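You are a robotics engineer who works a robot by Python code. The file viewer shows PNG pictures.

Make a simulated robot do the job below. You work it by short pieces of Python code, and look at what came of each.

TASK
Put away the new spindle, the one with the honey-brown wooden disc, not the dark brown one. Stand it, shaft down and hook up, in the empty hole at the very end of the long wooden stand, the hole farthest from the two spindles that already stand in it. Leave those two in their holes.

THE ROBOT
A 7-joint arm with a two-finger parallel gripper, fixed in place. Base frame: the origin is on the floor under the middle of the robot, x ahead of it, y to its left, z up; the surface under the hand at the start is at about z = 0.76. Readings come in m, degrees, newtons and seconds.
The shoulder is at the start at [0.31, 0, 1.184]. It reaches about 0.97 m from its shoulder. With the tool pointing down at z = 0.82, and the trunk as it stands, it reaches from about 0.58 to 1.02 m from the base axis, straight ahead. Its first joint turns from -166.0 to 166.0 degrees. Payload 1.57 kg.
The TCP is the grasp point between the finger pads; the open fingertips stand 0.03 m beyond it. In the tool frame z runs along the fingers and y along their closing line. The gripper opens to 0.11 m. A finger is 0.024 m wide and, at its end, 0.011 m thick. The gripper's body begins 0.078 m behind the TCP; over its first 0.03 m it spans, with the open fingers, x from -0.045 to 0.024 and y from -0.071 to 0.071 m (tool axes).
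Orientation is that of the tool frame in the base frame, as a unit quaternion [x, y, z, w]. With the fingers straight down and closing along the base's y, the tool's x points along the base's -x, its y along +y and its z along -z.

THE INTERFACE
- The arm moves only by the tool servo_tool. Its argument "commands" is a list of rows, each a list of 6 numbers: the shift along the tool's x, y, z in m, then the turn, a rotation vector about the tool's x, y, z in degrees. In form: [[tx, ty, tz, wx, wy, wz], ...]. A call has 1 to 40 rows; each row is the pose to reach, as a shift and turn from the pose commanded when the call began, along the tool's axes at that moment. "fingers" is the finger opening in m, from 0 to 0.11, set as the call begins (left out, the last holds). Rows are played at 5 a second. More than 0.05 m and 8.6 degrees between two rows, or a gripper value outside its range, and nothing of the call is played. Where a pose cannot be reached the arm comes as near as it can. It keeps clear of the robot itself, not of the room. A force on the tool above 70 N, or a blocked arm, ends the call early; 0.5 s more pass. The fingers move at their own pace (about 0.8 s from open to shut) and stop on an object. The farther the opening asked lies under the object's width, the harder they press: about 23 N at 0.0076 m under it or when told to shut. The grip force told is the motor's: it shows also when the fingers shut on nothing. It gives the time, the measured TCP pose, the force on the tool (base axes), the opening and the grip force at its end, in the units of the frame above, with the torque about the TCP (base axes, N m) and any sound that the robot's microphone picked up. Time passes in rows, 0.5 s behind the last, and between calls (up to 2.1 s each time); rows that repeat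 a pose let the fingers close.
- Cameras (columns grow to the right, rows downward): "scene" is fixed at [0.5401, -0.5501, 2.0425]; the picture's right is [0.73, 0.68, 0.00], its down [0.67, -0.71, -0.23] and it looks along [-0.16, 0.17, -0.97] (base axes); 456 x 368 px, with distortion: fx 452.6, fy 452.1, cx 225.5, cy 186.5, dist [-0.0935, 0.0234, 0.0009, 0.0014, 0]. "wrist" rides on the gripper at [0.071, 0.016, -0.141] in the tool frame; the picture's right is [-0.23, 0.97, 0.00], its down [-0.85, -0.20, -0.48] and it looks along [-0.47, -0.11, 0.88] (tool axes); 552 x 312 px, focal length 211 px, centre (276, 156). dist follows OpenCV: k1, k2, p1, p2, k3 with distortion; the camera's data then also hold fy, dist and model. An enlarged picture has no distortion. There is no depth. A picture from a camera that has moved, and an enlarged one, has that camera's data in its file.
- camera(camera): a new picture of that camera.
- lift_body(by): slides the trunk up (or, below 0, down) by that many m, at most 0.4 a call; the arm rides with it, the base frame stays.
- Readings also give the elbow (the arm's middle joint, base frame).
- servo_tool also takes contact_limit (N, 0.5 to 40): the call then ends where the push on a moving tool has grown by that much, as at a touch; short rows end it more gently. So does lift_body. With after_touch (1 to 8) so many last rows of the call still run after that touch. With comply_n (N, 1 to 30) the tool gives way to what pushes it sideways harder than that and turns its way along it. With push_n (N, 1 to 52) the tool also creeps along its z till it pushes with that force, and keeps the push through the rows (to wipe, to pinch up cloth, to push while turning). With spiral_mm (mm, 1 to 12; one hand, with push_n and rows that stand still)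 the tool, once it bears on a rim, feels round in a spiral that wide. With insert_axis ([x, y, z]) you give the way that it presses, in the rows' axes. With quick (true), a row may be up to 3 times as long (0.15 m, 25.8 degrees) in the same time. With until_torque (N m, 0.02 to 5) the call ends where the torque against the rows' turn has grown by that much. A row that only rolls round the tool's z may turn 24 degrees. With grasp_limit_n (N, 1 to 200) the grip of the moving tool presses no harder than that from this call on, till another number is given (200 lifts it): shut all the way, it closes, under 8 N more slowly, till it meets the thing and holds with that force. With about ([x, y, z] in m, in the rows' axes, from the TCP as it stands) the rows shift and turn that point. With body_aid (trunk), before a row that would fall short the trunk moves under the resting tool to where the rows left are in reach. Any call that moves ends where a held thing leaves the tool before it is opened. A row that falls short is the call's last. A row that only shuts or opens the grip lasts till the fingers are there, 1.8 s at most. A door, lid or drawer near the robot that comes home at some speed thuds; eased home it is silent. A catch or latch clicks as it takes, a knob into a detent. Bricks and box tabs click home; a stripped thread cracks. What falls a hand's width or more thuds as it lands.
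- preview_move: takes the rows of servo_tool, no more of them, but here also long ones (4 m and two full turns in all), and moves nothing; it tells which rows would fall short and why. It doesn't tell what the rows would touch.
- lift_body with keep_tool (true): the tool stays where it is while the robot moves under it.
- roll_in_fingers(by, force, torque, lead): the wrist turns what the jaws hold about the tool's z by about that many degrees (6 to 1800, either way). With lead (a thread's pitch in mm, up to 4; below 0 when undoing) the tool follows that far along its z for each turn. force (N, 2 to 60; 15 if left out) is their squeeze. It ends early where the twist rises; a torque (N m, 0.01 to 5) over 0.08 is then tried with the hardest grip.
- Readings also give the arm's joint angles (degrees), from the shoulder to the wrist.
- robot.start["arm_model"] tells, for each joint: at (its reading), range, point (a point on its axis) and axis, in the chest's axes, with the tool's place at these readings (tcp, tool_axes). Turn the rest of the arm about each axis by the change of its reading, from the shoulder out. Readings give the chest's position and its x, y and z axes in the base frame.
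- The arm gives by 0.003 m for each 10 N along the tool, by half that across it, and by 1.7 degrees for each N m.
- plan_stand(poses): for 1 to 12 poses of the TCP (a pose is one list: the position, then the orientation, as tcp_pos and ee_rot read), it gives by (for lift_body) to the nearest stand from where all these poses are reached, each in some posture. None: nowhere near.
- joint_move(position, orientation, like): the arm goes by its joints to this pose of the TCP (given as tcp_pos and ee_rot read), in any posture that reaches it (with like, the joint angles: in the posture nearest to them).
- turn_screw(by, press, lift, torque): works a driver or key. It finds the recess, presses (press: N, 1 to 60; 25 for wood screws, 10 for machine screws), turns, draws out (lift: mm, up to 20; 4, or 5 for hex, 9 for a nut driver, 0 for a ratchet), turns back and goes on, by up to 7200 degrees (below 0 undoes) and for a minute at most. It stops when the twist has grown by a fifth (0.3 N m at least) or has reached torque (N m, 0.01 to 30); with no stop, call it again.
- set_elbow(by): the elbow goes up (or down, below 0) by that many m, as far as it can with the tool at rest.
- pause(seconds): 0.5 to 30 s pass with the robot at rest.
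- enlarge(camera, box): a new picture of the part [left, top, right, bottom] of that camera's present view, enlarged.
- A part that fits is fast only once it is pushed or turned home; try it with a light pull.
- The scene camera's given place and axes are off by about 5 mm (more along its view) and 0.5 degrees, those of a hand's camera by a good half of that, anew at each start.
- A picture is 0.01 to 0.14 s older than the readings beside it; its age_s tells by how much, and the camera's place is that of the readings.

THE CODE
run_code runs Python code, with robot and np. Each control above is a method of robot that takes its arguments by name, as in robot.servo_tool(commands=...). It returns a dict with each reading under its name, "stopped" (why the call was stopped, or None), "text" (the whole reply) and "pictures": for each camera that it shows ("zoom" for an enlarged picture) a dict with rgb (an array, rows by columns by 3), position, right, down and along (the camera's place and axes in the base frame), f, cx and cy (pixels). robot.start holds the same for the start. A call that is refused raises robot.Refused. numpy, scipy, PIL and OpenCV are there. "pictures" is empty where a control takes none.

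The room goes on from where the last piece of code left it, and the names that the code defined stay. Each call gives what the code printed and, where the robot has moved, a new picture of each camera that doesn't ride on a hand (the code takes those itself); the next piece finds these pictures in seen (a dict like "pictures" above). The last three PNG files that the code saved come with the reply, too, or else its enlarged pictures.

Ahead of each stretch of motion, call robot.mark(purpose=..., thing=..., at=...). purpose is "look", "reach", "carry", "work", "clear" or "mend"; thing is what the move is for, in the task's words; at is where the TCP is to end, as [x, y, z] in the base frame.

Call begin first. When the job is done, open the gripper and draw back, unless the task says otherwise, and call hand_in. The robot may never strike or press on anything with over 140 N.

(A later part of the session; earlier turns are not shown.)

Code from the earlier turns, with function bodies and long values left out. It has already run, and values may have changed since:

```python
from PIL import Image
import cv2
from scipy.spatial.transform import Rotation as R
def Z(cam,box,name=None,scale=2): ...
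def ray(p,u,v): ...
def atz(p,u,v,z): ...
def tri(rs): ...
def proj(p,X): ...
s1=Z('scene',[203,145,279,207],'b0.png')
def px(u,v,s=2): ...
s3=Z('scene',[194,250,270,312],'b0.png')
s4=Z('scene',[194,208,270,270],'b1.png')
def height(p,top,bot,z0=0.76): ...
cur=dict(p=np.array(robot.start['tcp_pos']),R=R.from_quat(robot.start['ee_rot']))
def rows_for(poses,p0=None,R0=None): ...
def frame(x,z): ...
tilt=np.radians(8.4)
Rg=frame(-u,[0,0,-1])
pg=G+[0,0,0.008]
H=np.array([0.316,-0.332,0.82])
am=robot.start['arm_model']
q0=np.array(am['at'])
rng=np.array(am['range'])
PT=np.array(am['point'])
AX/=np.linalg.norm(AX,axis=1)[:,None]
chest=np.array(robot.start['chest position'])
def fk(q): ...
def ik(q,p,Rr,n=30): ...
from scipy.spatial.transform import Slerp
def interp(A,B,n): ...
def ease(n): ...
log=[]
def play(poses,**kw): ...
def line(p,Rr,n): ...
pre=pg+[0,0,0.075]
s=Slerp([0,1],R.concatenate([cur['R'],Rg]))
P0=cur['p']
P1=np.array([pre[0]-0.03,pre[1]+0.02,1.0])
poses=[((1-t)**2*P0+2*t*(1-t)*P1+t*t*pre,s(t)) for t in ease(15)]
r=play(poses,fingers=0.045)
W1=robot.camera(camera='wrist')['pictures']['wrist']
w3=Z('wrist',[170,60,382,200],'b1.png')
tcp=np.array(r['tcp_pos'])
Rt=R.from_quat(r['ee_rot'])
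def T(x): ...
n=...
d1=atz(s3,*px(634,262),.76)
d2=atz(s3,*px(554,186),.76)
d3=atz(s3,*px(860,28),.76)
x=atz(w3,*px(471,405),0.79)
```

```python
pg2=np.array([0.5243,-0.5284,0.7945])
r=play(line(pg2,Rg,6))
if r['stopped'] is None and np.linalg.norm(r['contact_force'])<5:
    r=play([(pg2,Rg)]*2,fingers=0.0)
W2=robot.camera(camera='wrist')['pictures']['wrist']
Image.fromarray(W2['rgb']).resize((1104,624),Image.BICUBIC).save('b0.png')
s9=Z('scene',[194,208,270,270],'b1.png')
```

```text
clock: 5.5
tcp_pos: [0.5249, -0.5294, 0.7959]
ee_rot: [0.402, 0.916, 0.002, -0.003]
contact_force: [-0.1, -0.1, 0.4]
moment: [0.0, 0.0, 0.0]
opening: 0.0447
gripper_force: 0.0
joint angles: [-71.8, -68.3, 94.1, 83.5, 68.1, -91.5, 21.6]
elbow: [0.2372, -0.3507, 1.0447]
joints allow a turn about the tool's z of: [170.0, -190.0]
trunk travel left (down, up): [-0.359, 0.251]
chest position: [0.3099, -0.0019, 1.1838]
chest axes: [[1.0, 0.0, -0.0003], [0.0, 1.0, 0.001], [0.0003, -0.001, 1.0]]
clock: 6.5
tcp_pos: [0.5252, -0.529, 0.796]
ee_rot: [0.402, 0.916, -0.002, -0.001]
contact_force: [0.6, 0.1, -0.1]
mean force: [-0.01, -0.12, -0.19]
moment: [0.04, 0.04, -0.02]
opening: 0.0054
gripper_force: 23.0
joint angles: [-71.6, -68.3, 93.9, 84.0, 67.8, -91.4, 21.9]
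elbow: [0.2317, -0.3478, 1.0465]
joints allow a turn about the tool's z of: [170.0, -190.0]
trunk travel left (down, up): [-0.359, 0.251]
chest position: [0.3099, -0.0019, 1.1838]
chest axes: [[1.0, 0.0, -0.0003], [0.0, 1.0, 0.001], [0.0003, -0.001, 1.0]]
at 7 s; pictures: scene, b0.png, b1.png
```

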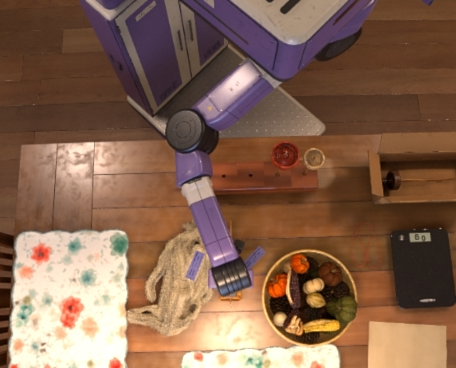

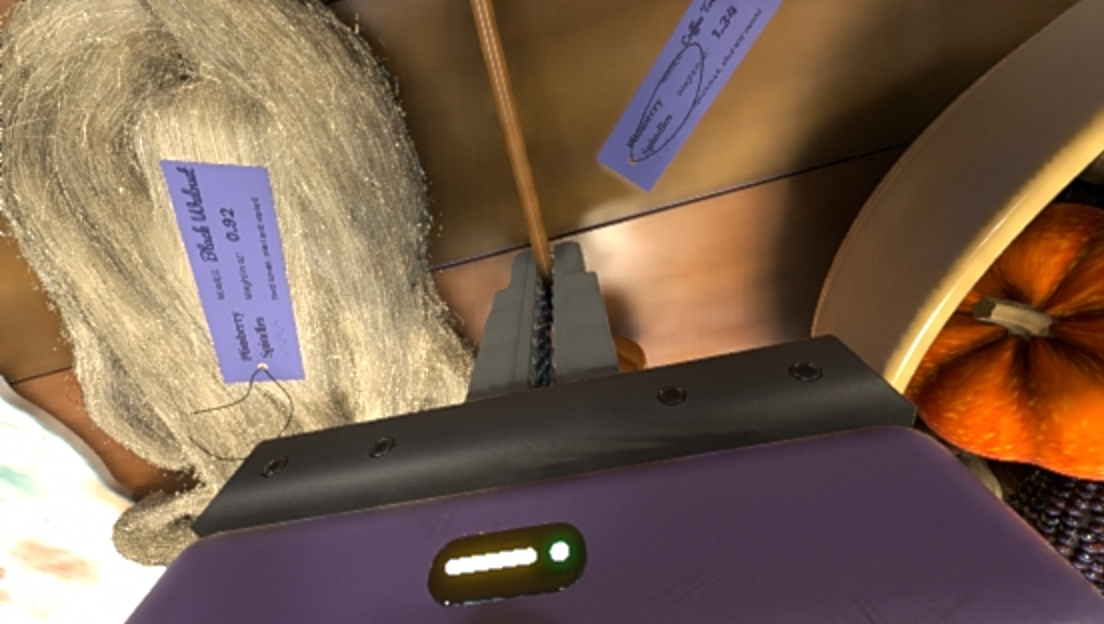

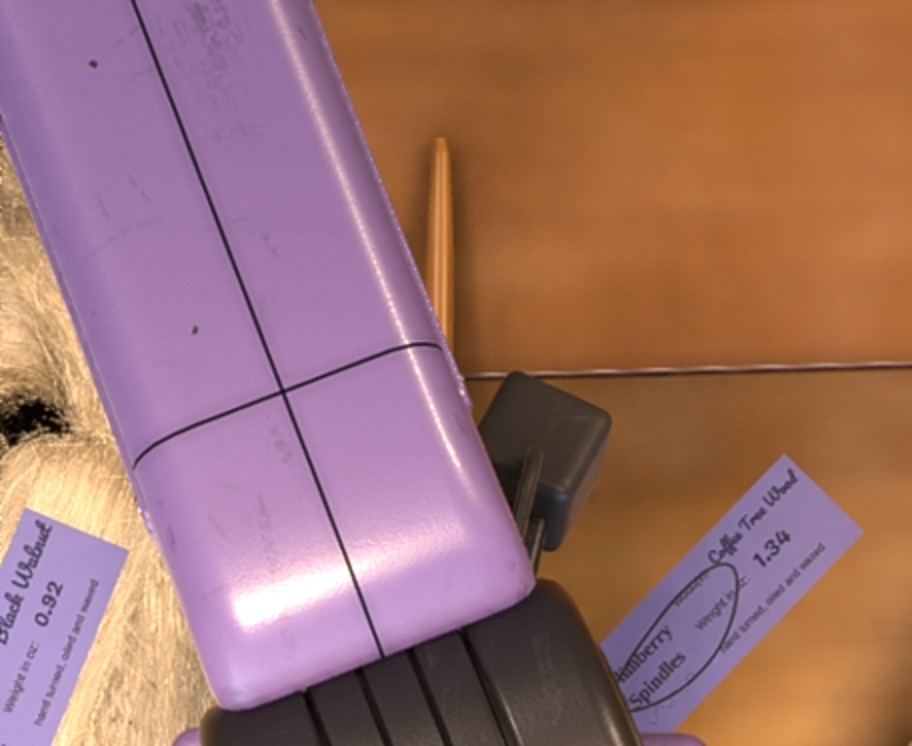

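```python
tcp=np.array(r['tcp_pos']);Rt=R.from_quat(r['ee_rot'])
off=np.array([0.0015,-0.0162,0])
tipw=atz(s9,*px(442,137),0.762)+off
tip_t=T(tipw);print(tipw,tip_t)
tip_t[1]=0
g_t=np.array([0,0,0.0085]);d_t=tip_t-g_t;d_t/=np.linalg.norm(d_t);tilt=np.arcsin(d_t[2]);print(np.degrees(tilt))
wz_grasp=Z('wrist',[190,0,370,200])
H=atz(s1,*px(248,371),0.82)+off;print(H)
yaw=5
h=np.array([np.cos(np.radians(yaw)),np.sin(np.radians(yaw)),0])
zt=h*np.cos(tilt)-np.array([0,0,np.sin(tilt)])
Rp=frame([0,0,-1],zt);print(Rp.apply(d_t))
t0=cur['p']+cur['R'].apply(tip_t);t3=H+[0,0,0.016]
t1=t0+[0,0,0.16];t2=t3+[0,0,0.07]
s=Slerp([0,1],R.concatenate([cur['R'],Rp]))
poses=[]
for t in ease(26):
    tp=(1-t)**3*t0+3*t*(1-t)**2*t1+3*t*t*(1-t)*t2+t**3*t3
    k=np.clip((t-0.06)/0.92,0,1);k=0.7*k+0.3*k*k*(3-2*k)
    Rr=s(k);poses.append((tp-Rr.apply(tip_t),Rr))
q=np.array(r['joint angles']);prev=(cur['p'],cur['R'])
for P in poses:
    q,e=ik(q,*P)
    print(P[0].round(3),(P[0]+P[1].apply(tip_t)).round(3),round(np.linalg.norm(P[0]-prev[0]),3),round(np.degrees((P[1]*prev[1].inv()).magnitude()),1),q.round(0));prev=P
pe=poses[-1][0]
print(robot.preview_move(commands=rows_for(poses+[(pe-[0,0,0.04],Rp),(pe-[0,0,0.075],Rp),(pe-[0,0,0.075]-zt*0.09,Rp)]))['text'])
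```

```text
[ 0.4082 -0.402   0.762 ] [0.1727 0.0001 0.034 ]
8.411601531638604
[ 0.3154 -0.333   0.82  ]
[-0.  0. -1.]
[ 0.524 -0.528  0.797] [ 0.407 -0.402  0.763] 0.002 0.0 [-72. -68.  94.  83.  68. -91.  21.]
[ 0.524 -0.528  0.802] [ 0.407 -0.402  0.768] 0.006 0.0 [-72. -69.  95.  84.  68. -92.  22.]
[ 0.524 -0.528  0.811] [ 0.407 -0.401  0.777] 0.009 0.0 [-72. -69.  95.  84.  69. -93.  22.]
[ 0.523 -0.527  0.824] [ 0.406 -0.401  0.789] 0.012 0.3 [-71. -70.  96.  86.  69. -94.  22.]
[ 0.523 -0.523  0.843] [ 0.405 -0.4    0.802] 0.02 2.5 [-70. -70.  97.  89.  70. -94.  22.]
[ 0.522 -0.518  0.864] [ 0.402 -0.398  0.816] 0.022 3.2 [-67. -71.  99.  93.  71. -94.  22.]
[ 0.519 -0.511  0.888] [ 0.399 -0.396  0.83 ] 0.024 3.9 [-65. -71. 101.  98.  72. -94.  21.]
[ 0.515 -0.502  0.912] [ 0.395 -0.393  0.844] 0.026 4.5 [-62. -71. 103. 102.  74. -93.  20.]
[ 0.509 -0.491  0.936] [ 0.39  -0.389  0.856] 0.027 5.2 [-58. -70. 105. 107.  75. -93.  19.]
[ 0.5   -0.478  0.959] [ 0.384 -0.384  0.866] 0.028 5.8 [-54. -69. 108. 112.  78. -91.  16.]
[ 0.488 -0.464  0.981] [ 0.377 -0.379  0.875] 0.029 6.2 [-50. -67. 110. 117.  80. -90.  13.]
[ 0.474 -0.448  1.001] [ 0.369 -0.373  0.881] 0.029 6.6 [-45. -65. 112. 121.  83. -88.   8.]
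[ 0.457 -0.432  1.017] [ 0.361 -0.367  0.884] 0.028 6.8 [-40. -62. 114. 124.  87. -86.   3.]
[ 0.439 -0.416  1.03 ] [ 0.353 -0.361  0.886] 0.027 6.8 [-34. -59. 116. 127.  92. -84.  -4.]
[ 0.42  -0.401  1.039] [ 0.346 -0.356  0.885] 0.026 6.7 [-29. -55. 117. 128.  97. -84. -11.]
[ 0.4   -0.386  1.044] [ 0.339 -0.35   0.883] 0.025 6.4 [-24. -52. 118. 128. 102. -84. -19.]
[ 0.381 -0.374  1.046] [ 0.333 -0.346  0.879] 0.023 5.9 [-20. -48. 118. 127. 107. -85. -26.]
[ 0.364 -0.363  1.044] [ 0.327 -0.342  0.874] 0.021 5.4 [-16. -45. 117. 126. 112. -86. -33.]
[ 0.349 -0.354  1.041] [ 0.323 -0.339  0.867] 0.018 4.8 [-13. -43. 117. 124. 116. -88. -39.]
[ 0.335 -0.347  1.036] [ 0.32  -0.336  0.861] 0.016 4.1 [-10. -41. 116. 122. 119. -90. -45.]
[ 0.325 -0.341  1.03 ] [ 0.318 -0.335  0.855] 0.013 3.4 [ -8. -39. 115. 120. 121. -92. -49.]
[ 0.317 -0.338  1.025] [ 0.316 -0.334  0.849] 0.011 2.7 [ -7. -38. 114. 118. 123. -94. -52.]
[ 0.311 -0.335  1.019] [ 0.316 -0.333  0.844] 0.008 2.1 [ -6. -38. 113. 117. 125. -95. -55.]
[ 0.307 -0.334  1.015] [ 0.315 -0.333  0.839] 0.006 1.2 [ -5. -37. 112. 115. 126. -95. -57.]
[ 0.307 -0.334  1.013] [ 0.315 -0.333  0.837] 0.003 0.0 [ -4. -38. 111. 115. 126. -95. -58.]
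[ 0.307 -0.334  1.012] [ 0.315 -0.333  0.836] 0.001 0.0 [ -4. -38. 110. 115. 126. -94. -58.]
every row is in reach
at 7 s; pictures: scene, 031_zoom.png
```

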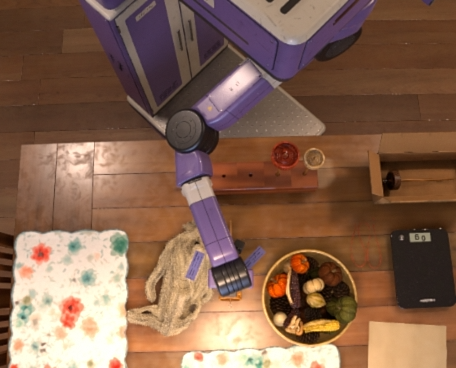

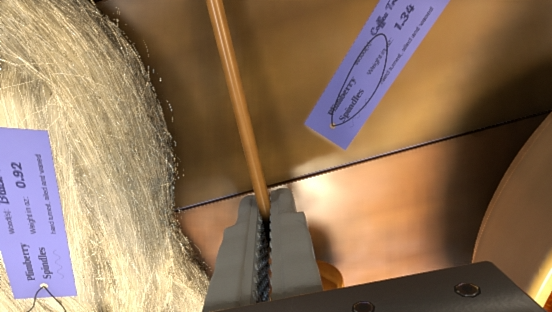

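```python
robot.mark(purpose='carry',thing='the new spindle with the honey-brown wooden disc',at=[float(pe[0]),float(pe[1]),0.945])
r=play(poses)
wz1=Z('wrist',[190,0,370,200],'b0.png',1)
s10=Z('scene',[203,145,279,207],'b1.png')
s11=Z('scene',[160,105,290,210],'b2.png')
```

```text
clock: 12.8
tcp_pos: [0.307, -0.3332, 1.0127]
ee_rot: [-0.035, 0.758, 0.028, 0.65]
contact_force: [-0.2, 0.3, 0.2]
moment: [-0.01, -0.02, -0.01]
opening: 0.0054
gripper_force: 23.6
joint angles: [-5.9, -35.1, 114.6, 115.8, 124.1, -97.5, -56.0]
elbow: [0.0791, -0.0548, 0.8776]
joints allow a turn about the tool's z of: [270.0, -120.0]
trunk travel left (down, up): [-0.359, 0.251]
chest position: [0.31, -0.0011, 1.1825]
chest axes: [[1.0, 0.0, 0.0], [0.0, 1.0, 0.0003], [0.0, -0.0003, 1.0]]
at 13 s; pictures: scene, b0.png, b1.png, b2.png
```

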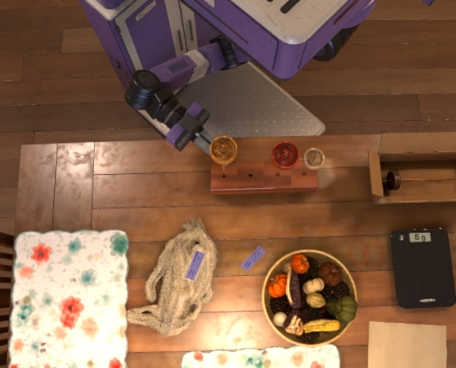

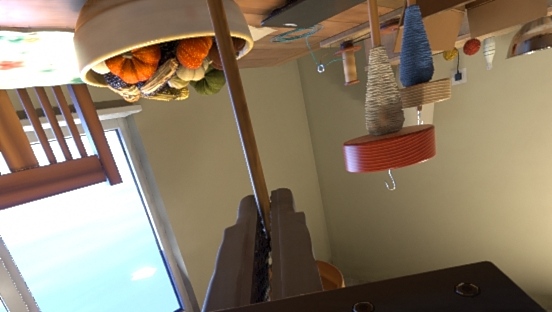

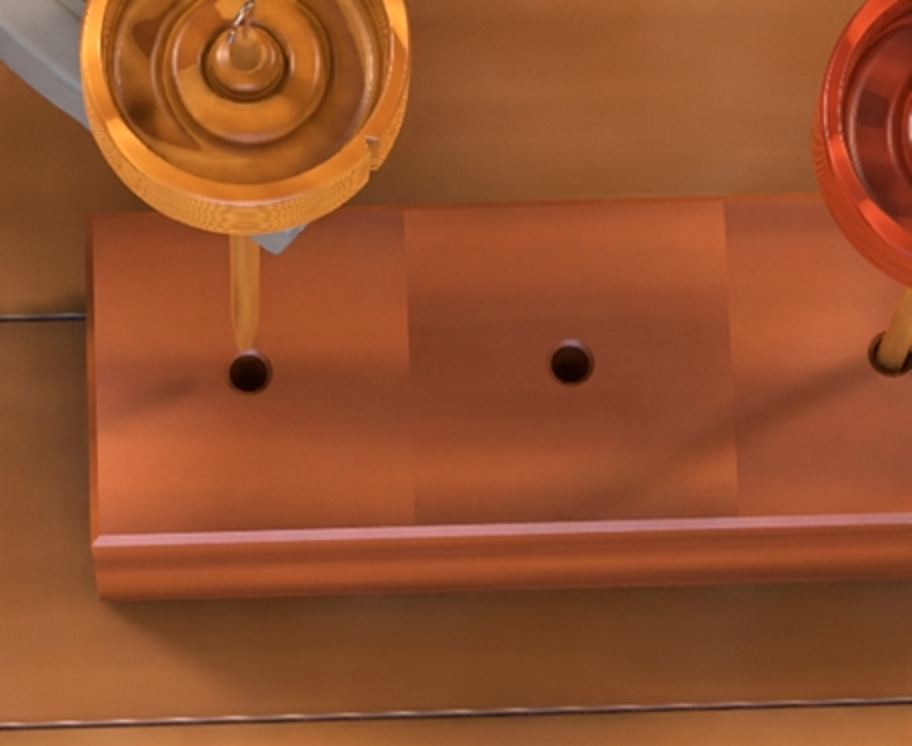

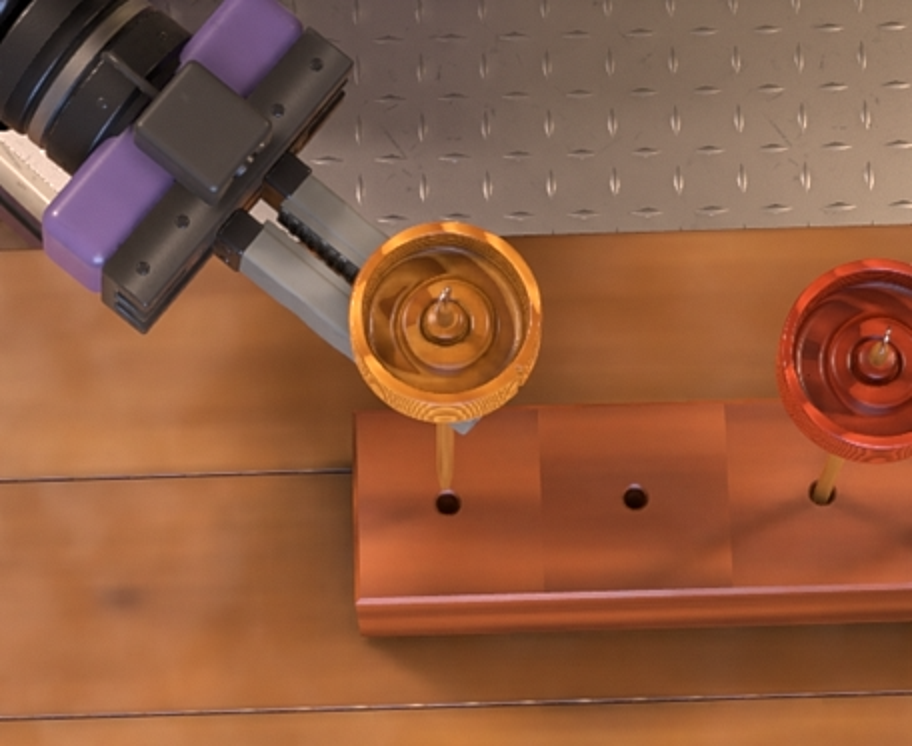

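```python
tcp=np.array(r['tcp_pos']);Rt=R.from_quat(r['ee_rot'])
print('tip by kinematics',tcp+Rt.apply(tip_t),Rt.apply(d_t))
ims=[Z('scene',[186,128,262,190]) for _ in range(4)]
s12=ims[0];avg=np.mean([i['rgb'].astype(float) for i in ims],0).astype(np.uint8)
hp=proj(s12,H-off);tp=proj(s12,tcp+Rt.apply(tip_t)-off);print(hp,tp)
x0,y0=int(hp[0])-35,int(hp[1])-50
Image.fromarray(avg[y0:y0+70,x0:x0+70]).resize((840,840),Image.BICUBIC).save('b0.png')
print(x0,y0,(hp-[x0,y0]+0.5)*12,(tp-[x0,y0]+0.5)*12)
big=np.array(Image.fromarray(avg).resize((912,746),Image.BICUBIC))
ax=-Rt.apply(d_t);tw=tcp+Rt.apply(tip_t)
e1=np.cross(ax,[1,0,0]);e1/=np.linalg.norm(e1);e2=np.cross(ax,e1)
for Ls in (0.207,0.228):
    for an in np.linspace(0,2*np.pi,40):
        X=tw+ax*Ls+0.0315*(np.cos(an)*e1+np.sin(an)*e2)
        c=(proj(s12,X-off*0.87)+0.5)*2
        cv2.circle(big,(int(c[0]),int(c[1])),1,(0,255,255),-1)
Image.fromarray(big).save('b1.png')
df=np.hstack([wz_grasp['rgb'][:,170:370],wz1['rgb'][:,170:370]])
Image.fromarray(df).resize((1200,936),Image.BICUBIC).save('b2.png')
```

```text
tip by kinematics [ 0.3143 -0.3331  0.8368] [-0.0061 -0.0036 -1.    ]
[225.846  287.2979] [223.7382 276.5231]
190 237 [436.1523 609.5752] [410.8579 480.2776]
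at 13 s; pictures: b0.png, b1.png, b2.png
```

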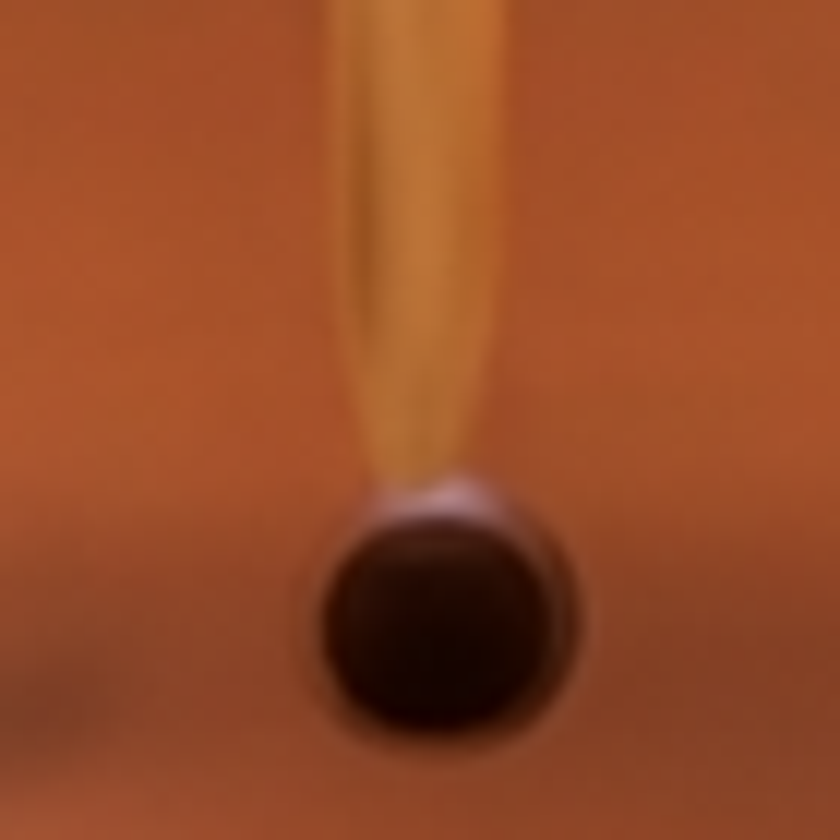

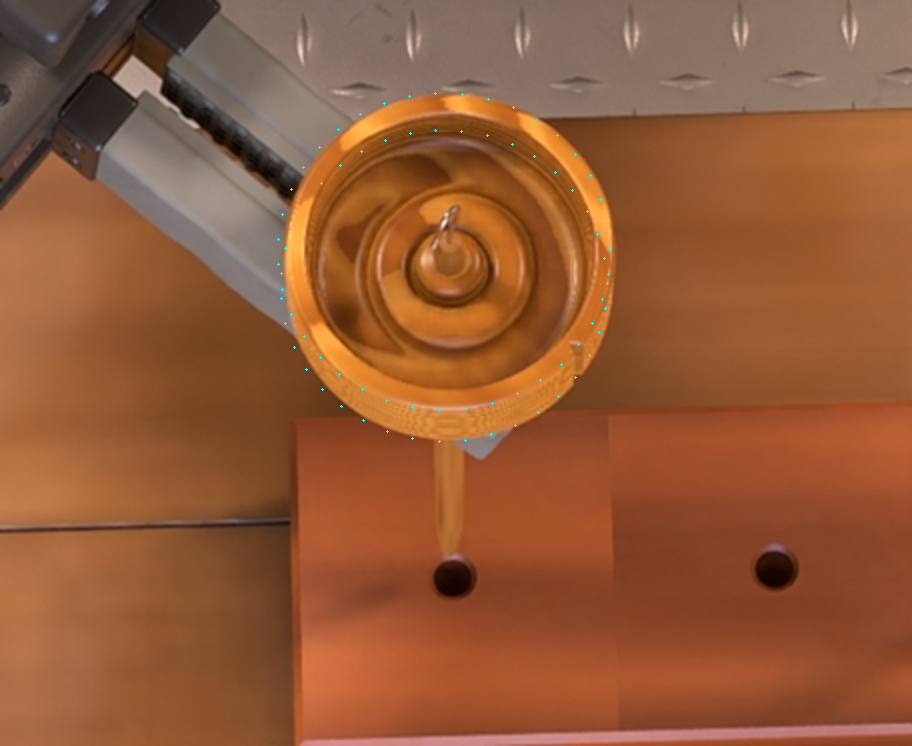

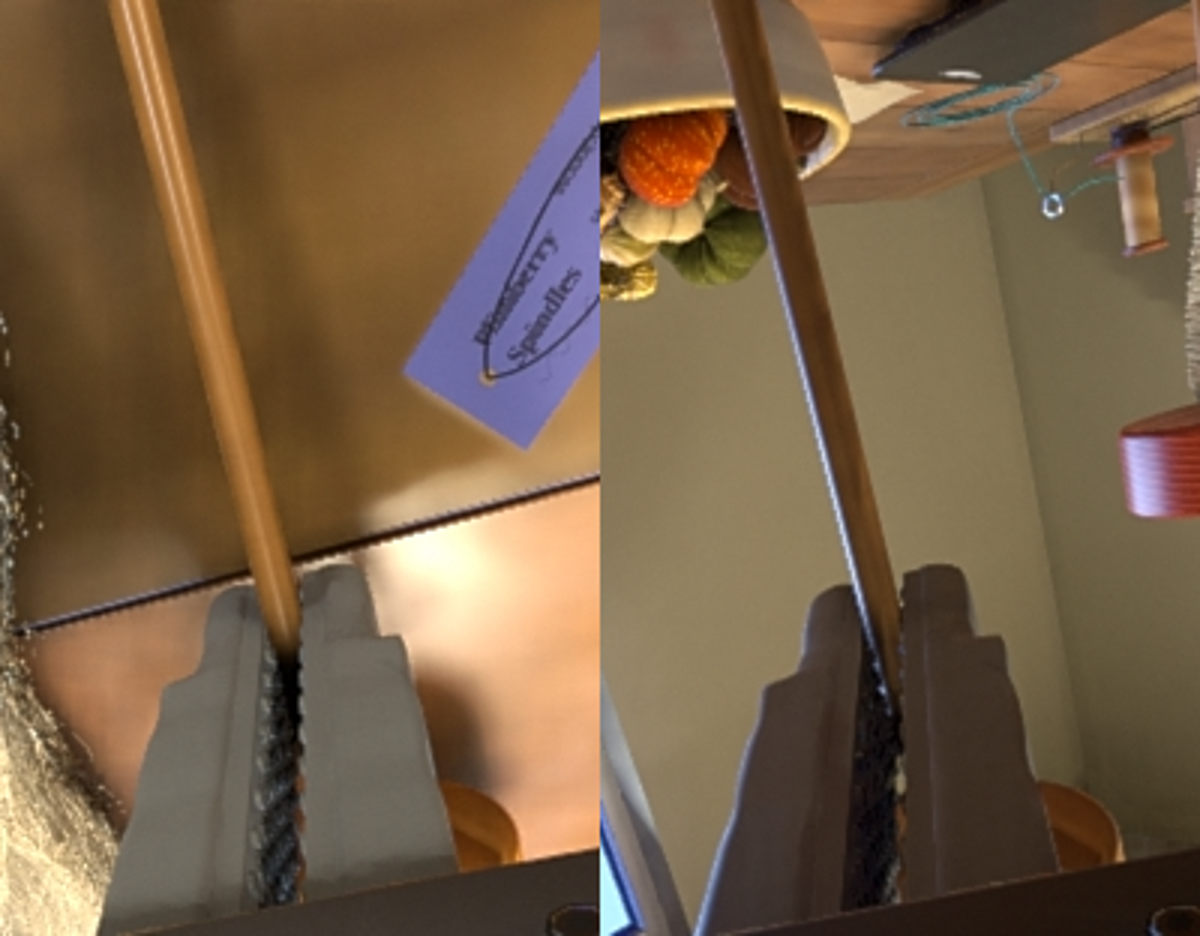

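```python
c=np.array([0.0016,-0.0005,0]);p0=cur['p'].copy()
dz=[0.002,0.006]+list(np.arange(0.011,0.052,0.005))+list(np.arange(0.0535,0.0785,0.0018))
poses=[(p0+c*min(1,(i+1)/2)-[0,0,d],Rp) for i,d in enumerate(dz)]
print(len(poses))
r=play(poses,contact_limit=3.0)
tcp=np.array(r['tcp_pos']);Rt=R.from_quat(r['ee_rot'])
print('tip',tcp+Rt.apply(tip_t))
wz2=Z('wrist',[190,0,370,200],'b0.png',1)
s13=Z('scene',[186,135,262,197],'b1.png')
```

```text
25
clock: 17.8
tcp_pos: [0.3083, -0.3352, 0.9451]
ee_rot: [-0.035, 0.758, 0.029, 0.651]
contact_force: [0.4, 0.1, -0.2]
moment: [0.01, -0.01, -0.02]
opening: 0.0054
gripper_force: 23.3
joint angles: [0.1, -32.2, 104.9, 110.4, 119.4, -99.4, -66.0]
elbow: [0.097, -0.0354, 0.869]
joints allow a turn about the tool's z of: [280.0, -110.0]
trunk travel left (down, up): [-0.36, 0.25]
chest position: [0.31, -0.001, 1.183]
chest axes: [[1.0, 0.0, 0.0], [0.0, 1.0, 0.0003], [0.0, -0.0003, 1.0]]
stopped in row 22: the force on the tool changed by as much as was asked; the commanded pose now lies on the row's line, as far along as the tool got
tip [ 0.3158 -0.3348  0.7692]
at 18 s; pictures: scene, b0.png, b1.png
```

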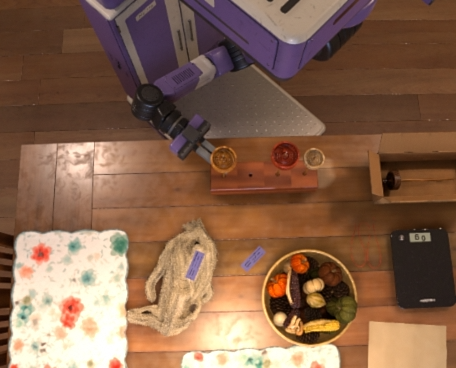

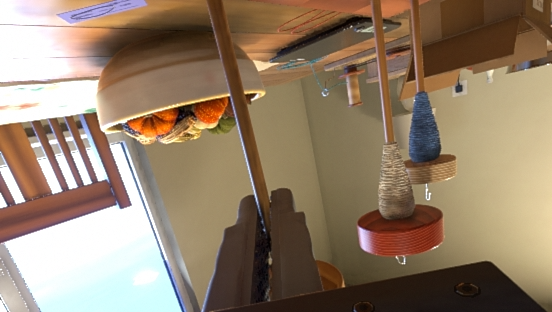

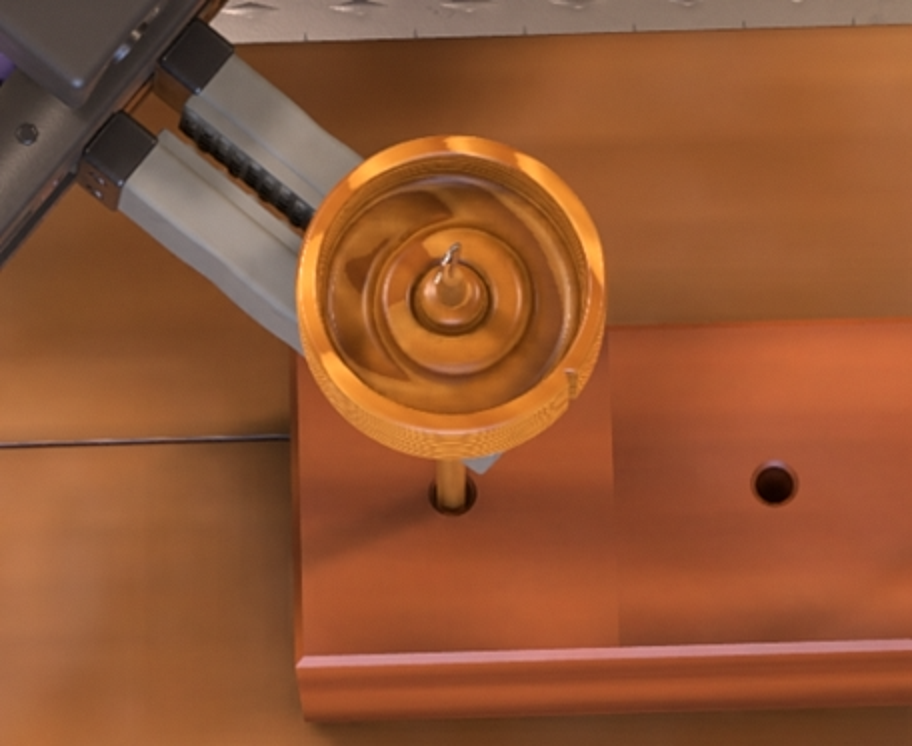

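```python
pb=cur['p']-h*0.11+[0,0,0.01]
print(robot.preview_move(commands=rows_for(line(pb,cur['R'],8)))['text'])
robot.mark(purpose='clear',thing='the new spindle with the honey-brown wooden disc',at=[float(x) for x in pb])
r=play([(cur['p'],cur['R'])],fingers=0.045)
if r['opening']>0.035:
    r=play(line(pb,cur['R'],8))
W3=robot.camera(camera='wrist')['pictures']['wrist']
Image.fromarray(W3['rgb']).rotate(180).resize((1104,624),Image.BICUBIC).save('b0.png')
s14=Z('scene',[195,125,345,225],'b1.png')
s15=Z('scene',[0,0,456,368],'b2.png')
```

```text
every row is in reach
clock: 18.5
tcp_pos: [0.3083, -0.3355, 0.9452]
ee_rot: [-0.034, 0.757, 0.028, 0.651]
contact_force: [-0.9, 0.4, 0.2]
mean force: [-0.14, -0.31, 0.35]
moment: [-0.01, -0.03, -0.02]
opening: 0.045
gripper_force: 0.1
joint angles: [0.0, -32.3, 104.9, 110.4, 119.4, -99.3, -66.0]
elbow: [0.0937, -0.0367, 0.8681]
joints allow a turn about the tool's z of: [280.0, -110.0]
trunk travel left (down, up): [-0.36, 0.25]
chest position: [0.31, -0.001, 1.183]
chest axes: [[1.0, 0.0, 0.0], [0.0, 1.0, 0.0003], [0.0, -0.0003, 1.0]]
clock: 20.7
tcp_pos: [0.1997, -0.3447, 0.9532]
ee_rot: [-0.034, 0.757, 0.028, 0.651]
contact_force: [0.2, 0.2, -0.1]
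moment: [0.02, 0.05, 0.05]
opening: 0.045
gripper_force: 0.2
joint angles: [0.6, -48.4, 102.9, 95.5, 132.3, -101.8, -78.3]
elbow: [0.022, -0.0324, 0.9365]
joints allow a turn about the tool's z of: [280.0, -100.0]
trunk travel left (down, up): [-0.36, 0.25]
chest position: [0.3099, -0.001, 1.183]
chest axes: [[1.0, 0.0, 0.0001], [0.0, 1.0, 0.0003], [-0.0001, -0.0003, 1.0]]
at 21 s; pictures: scene, b0.png, b1.png, b2.png
```

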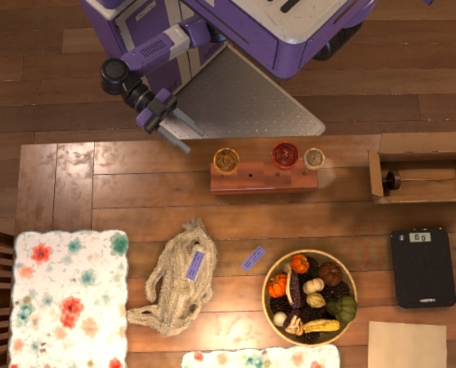

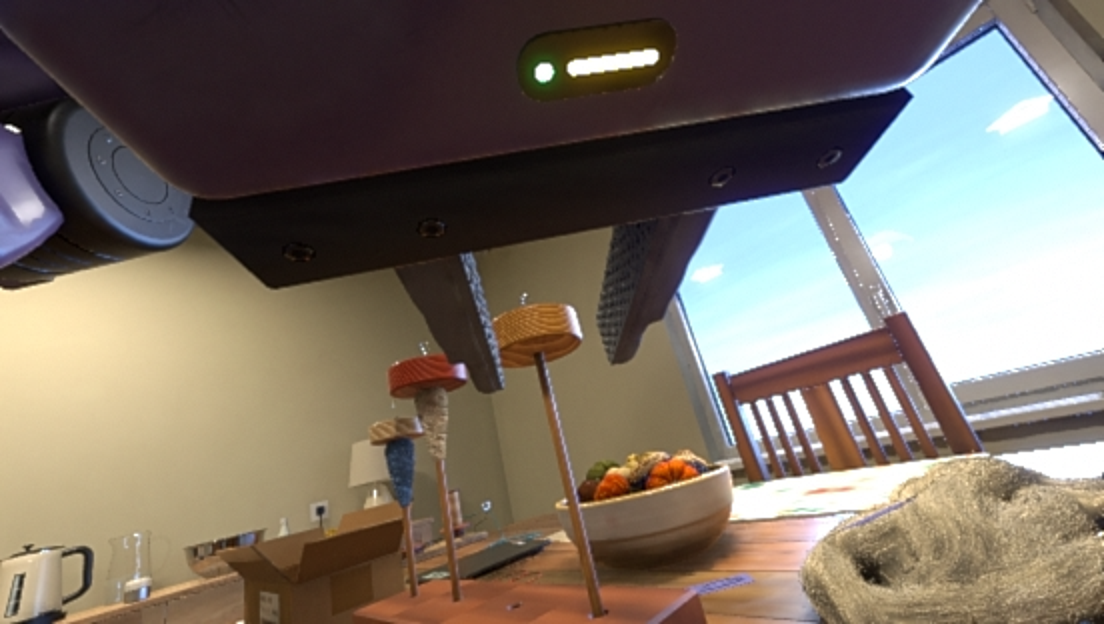

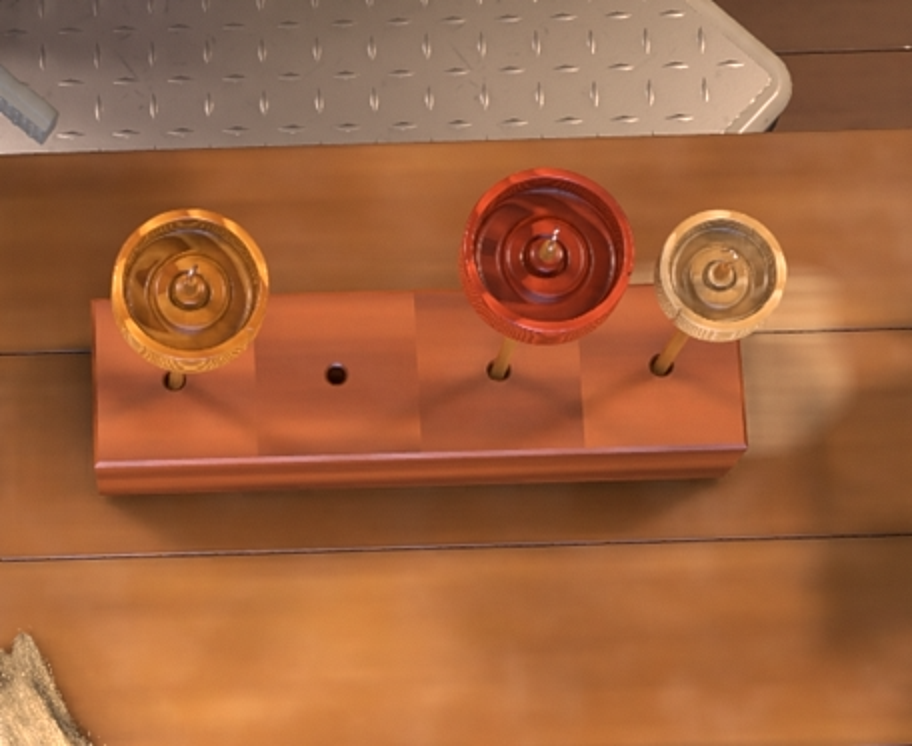

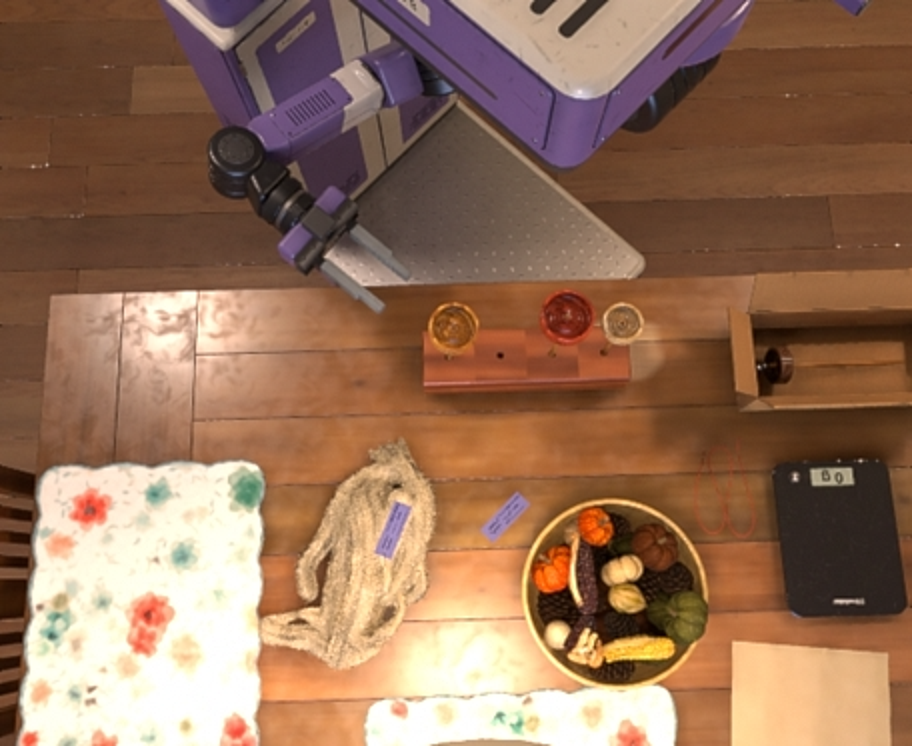

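Request:
hand_in()

```text
Handed in.
```

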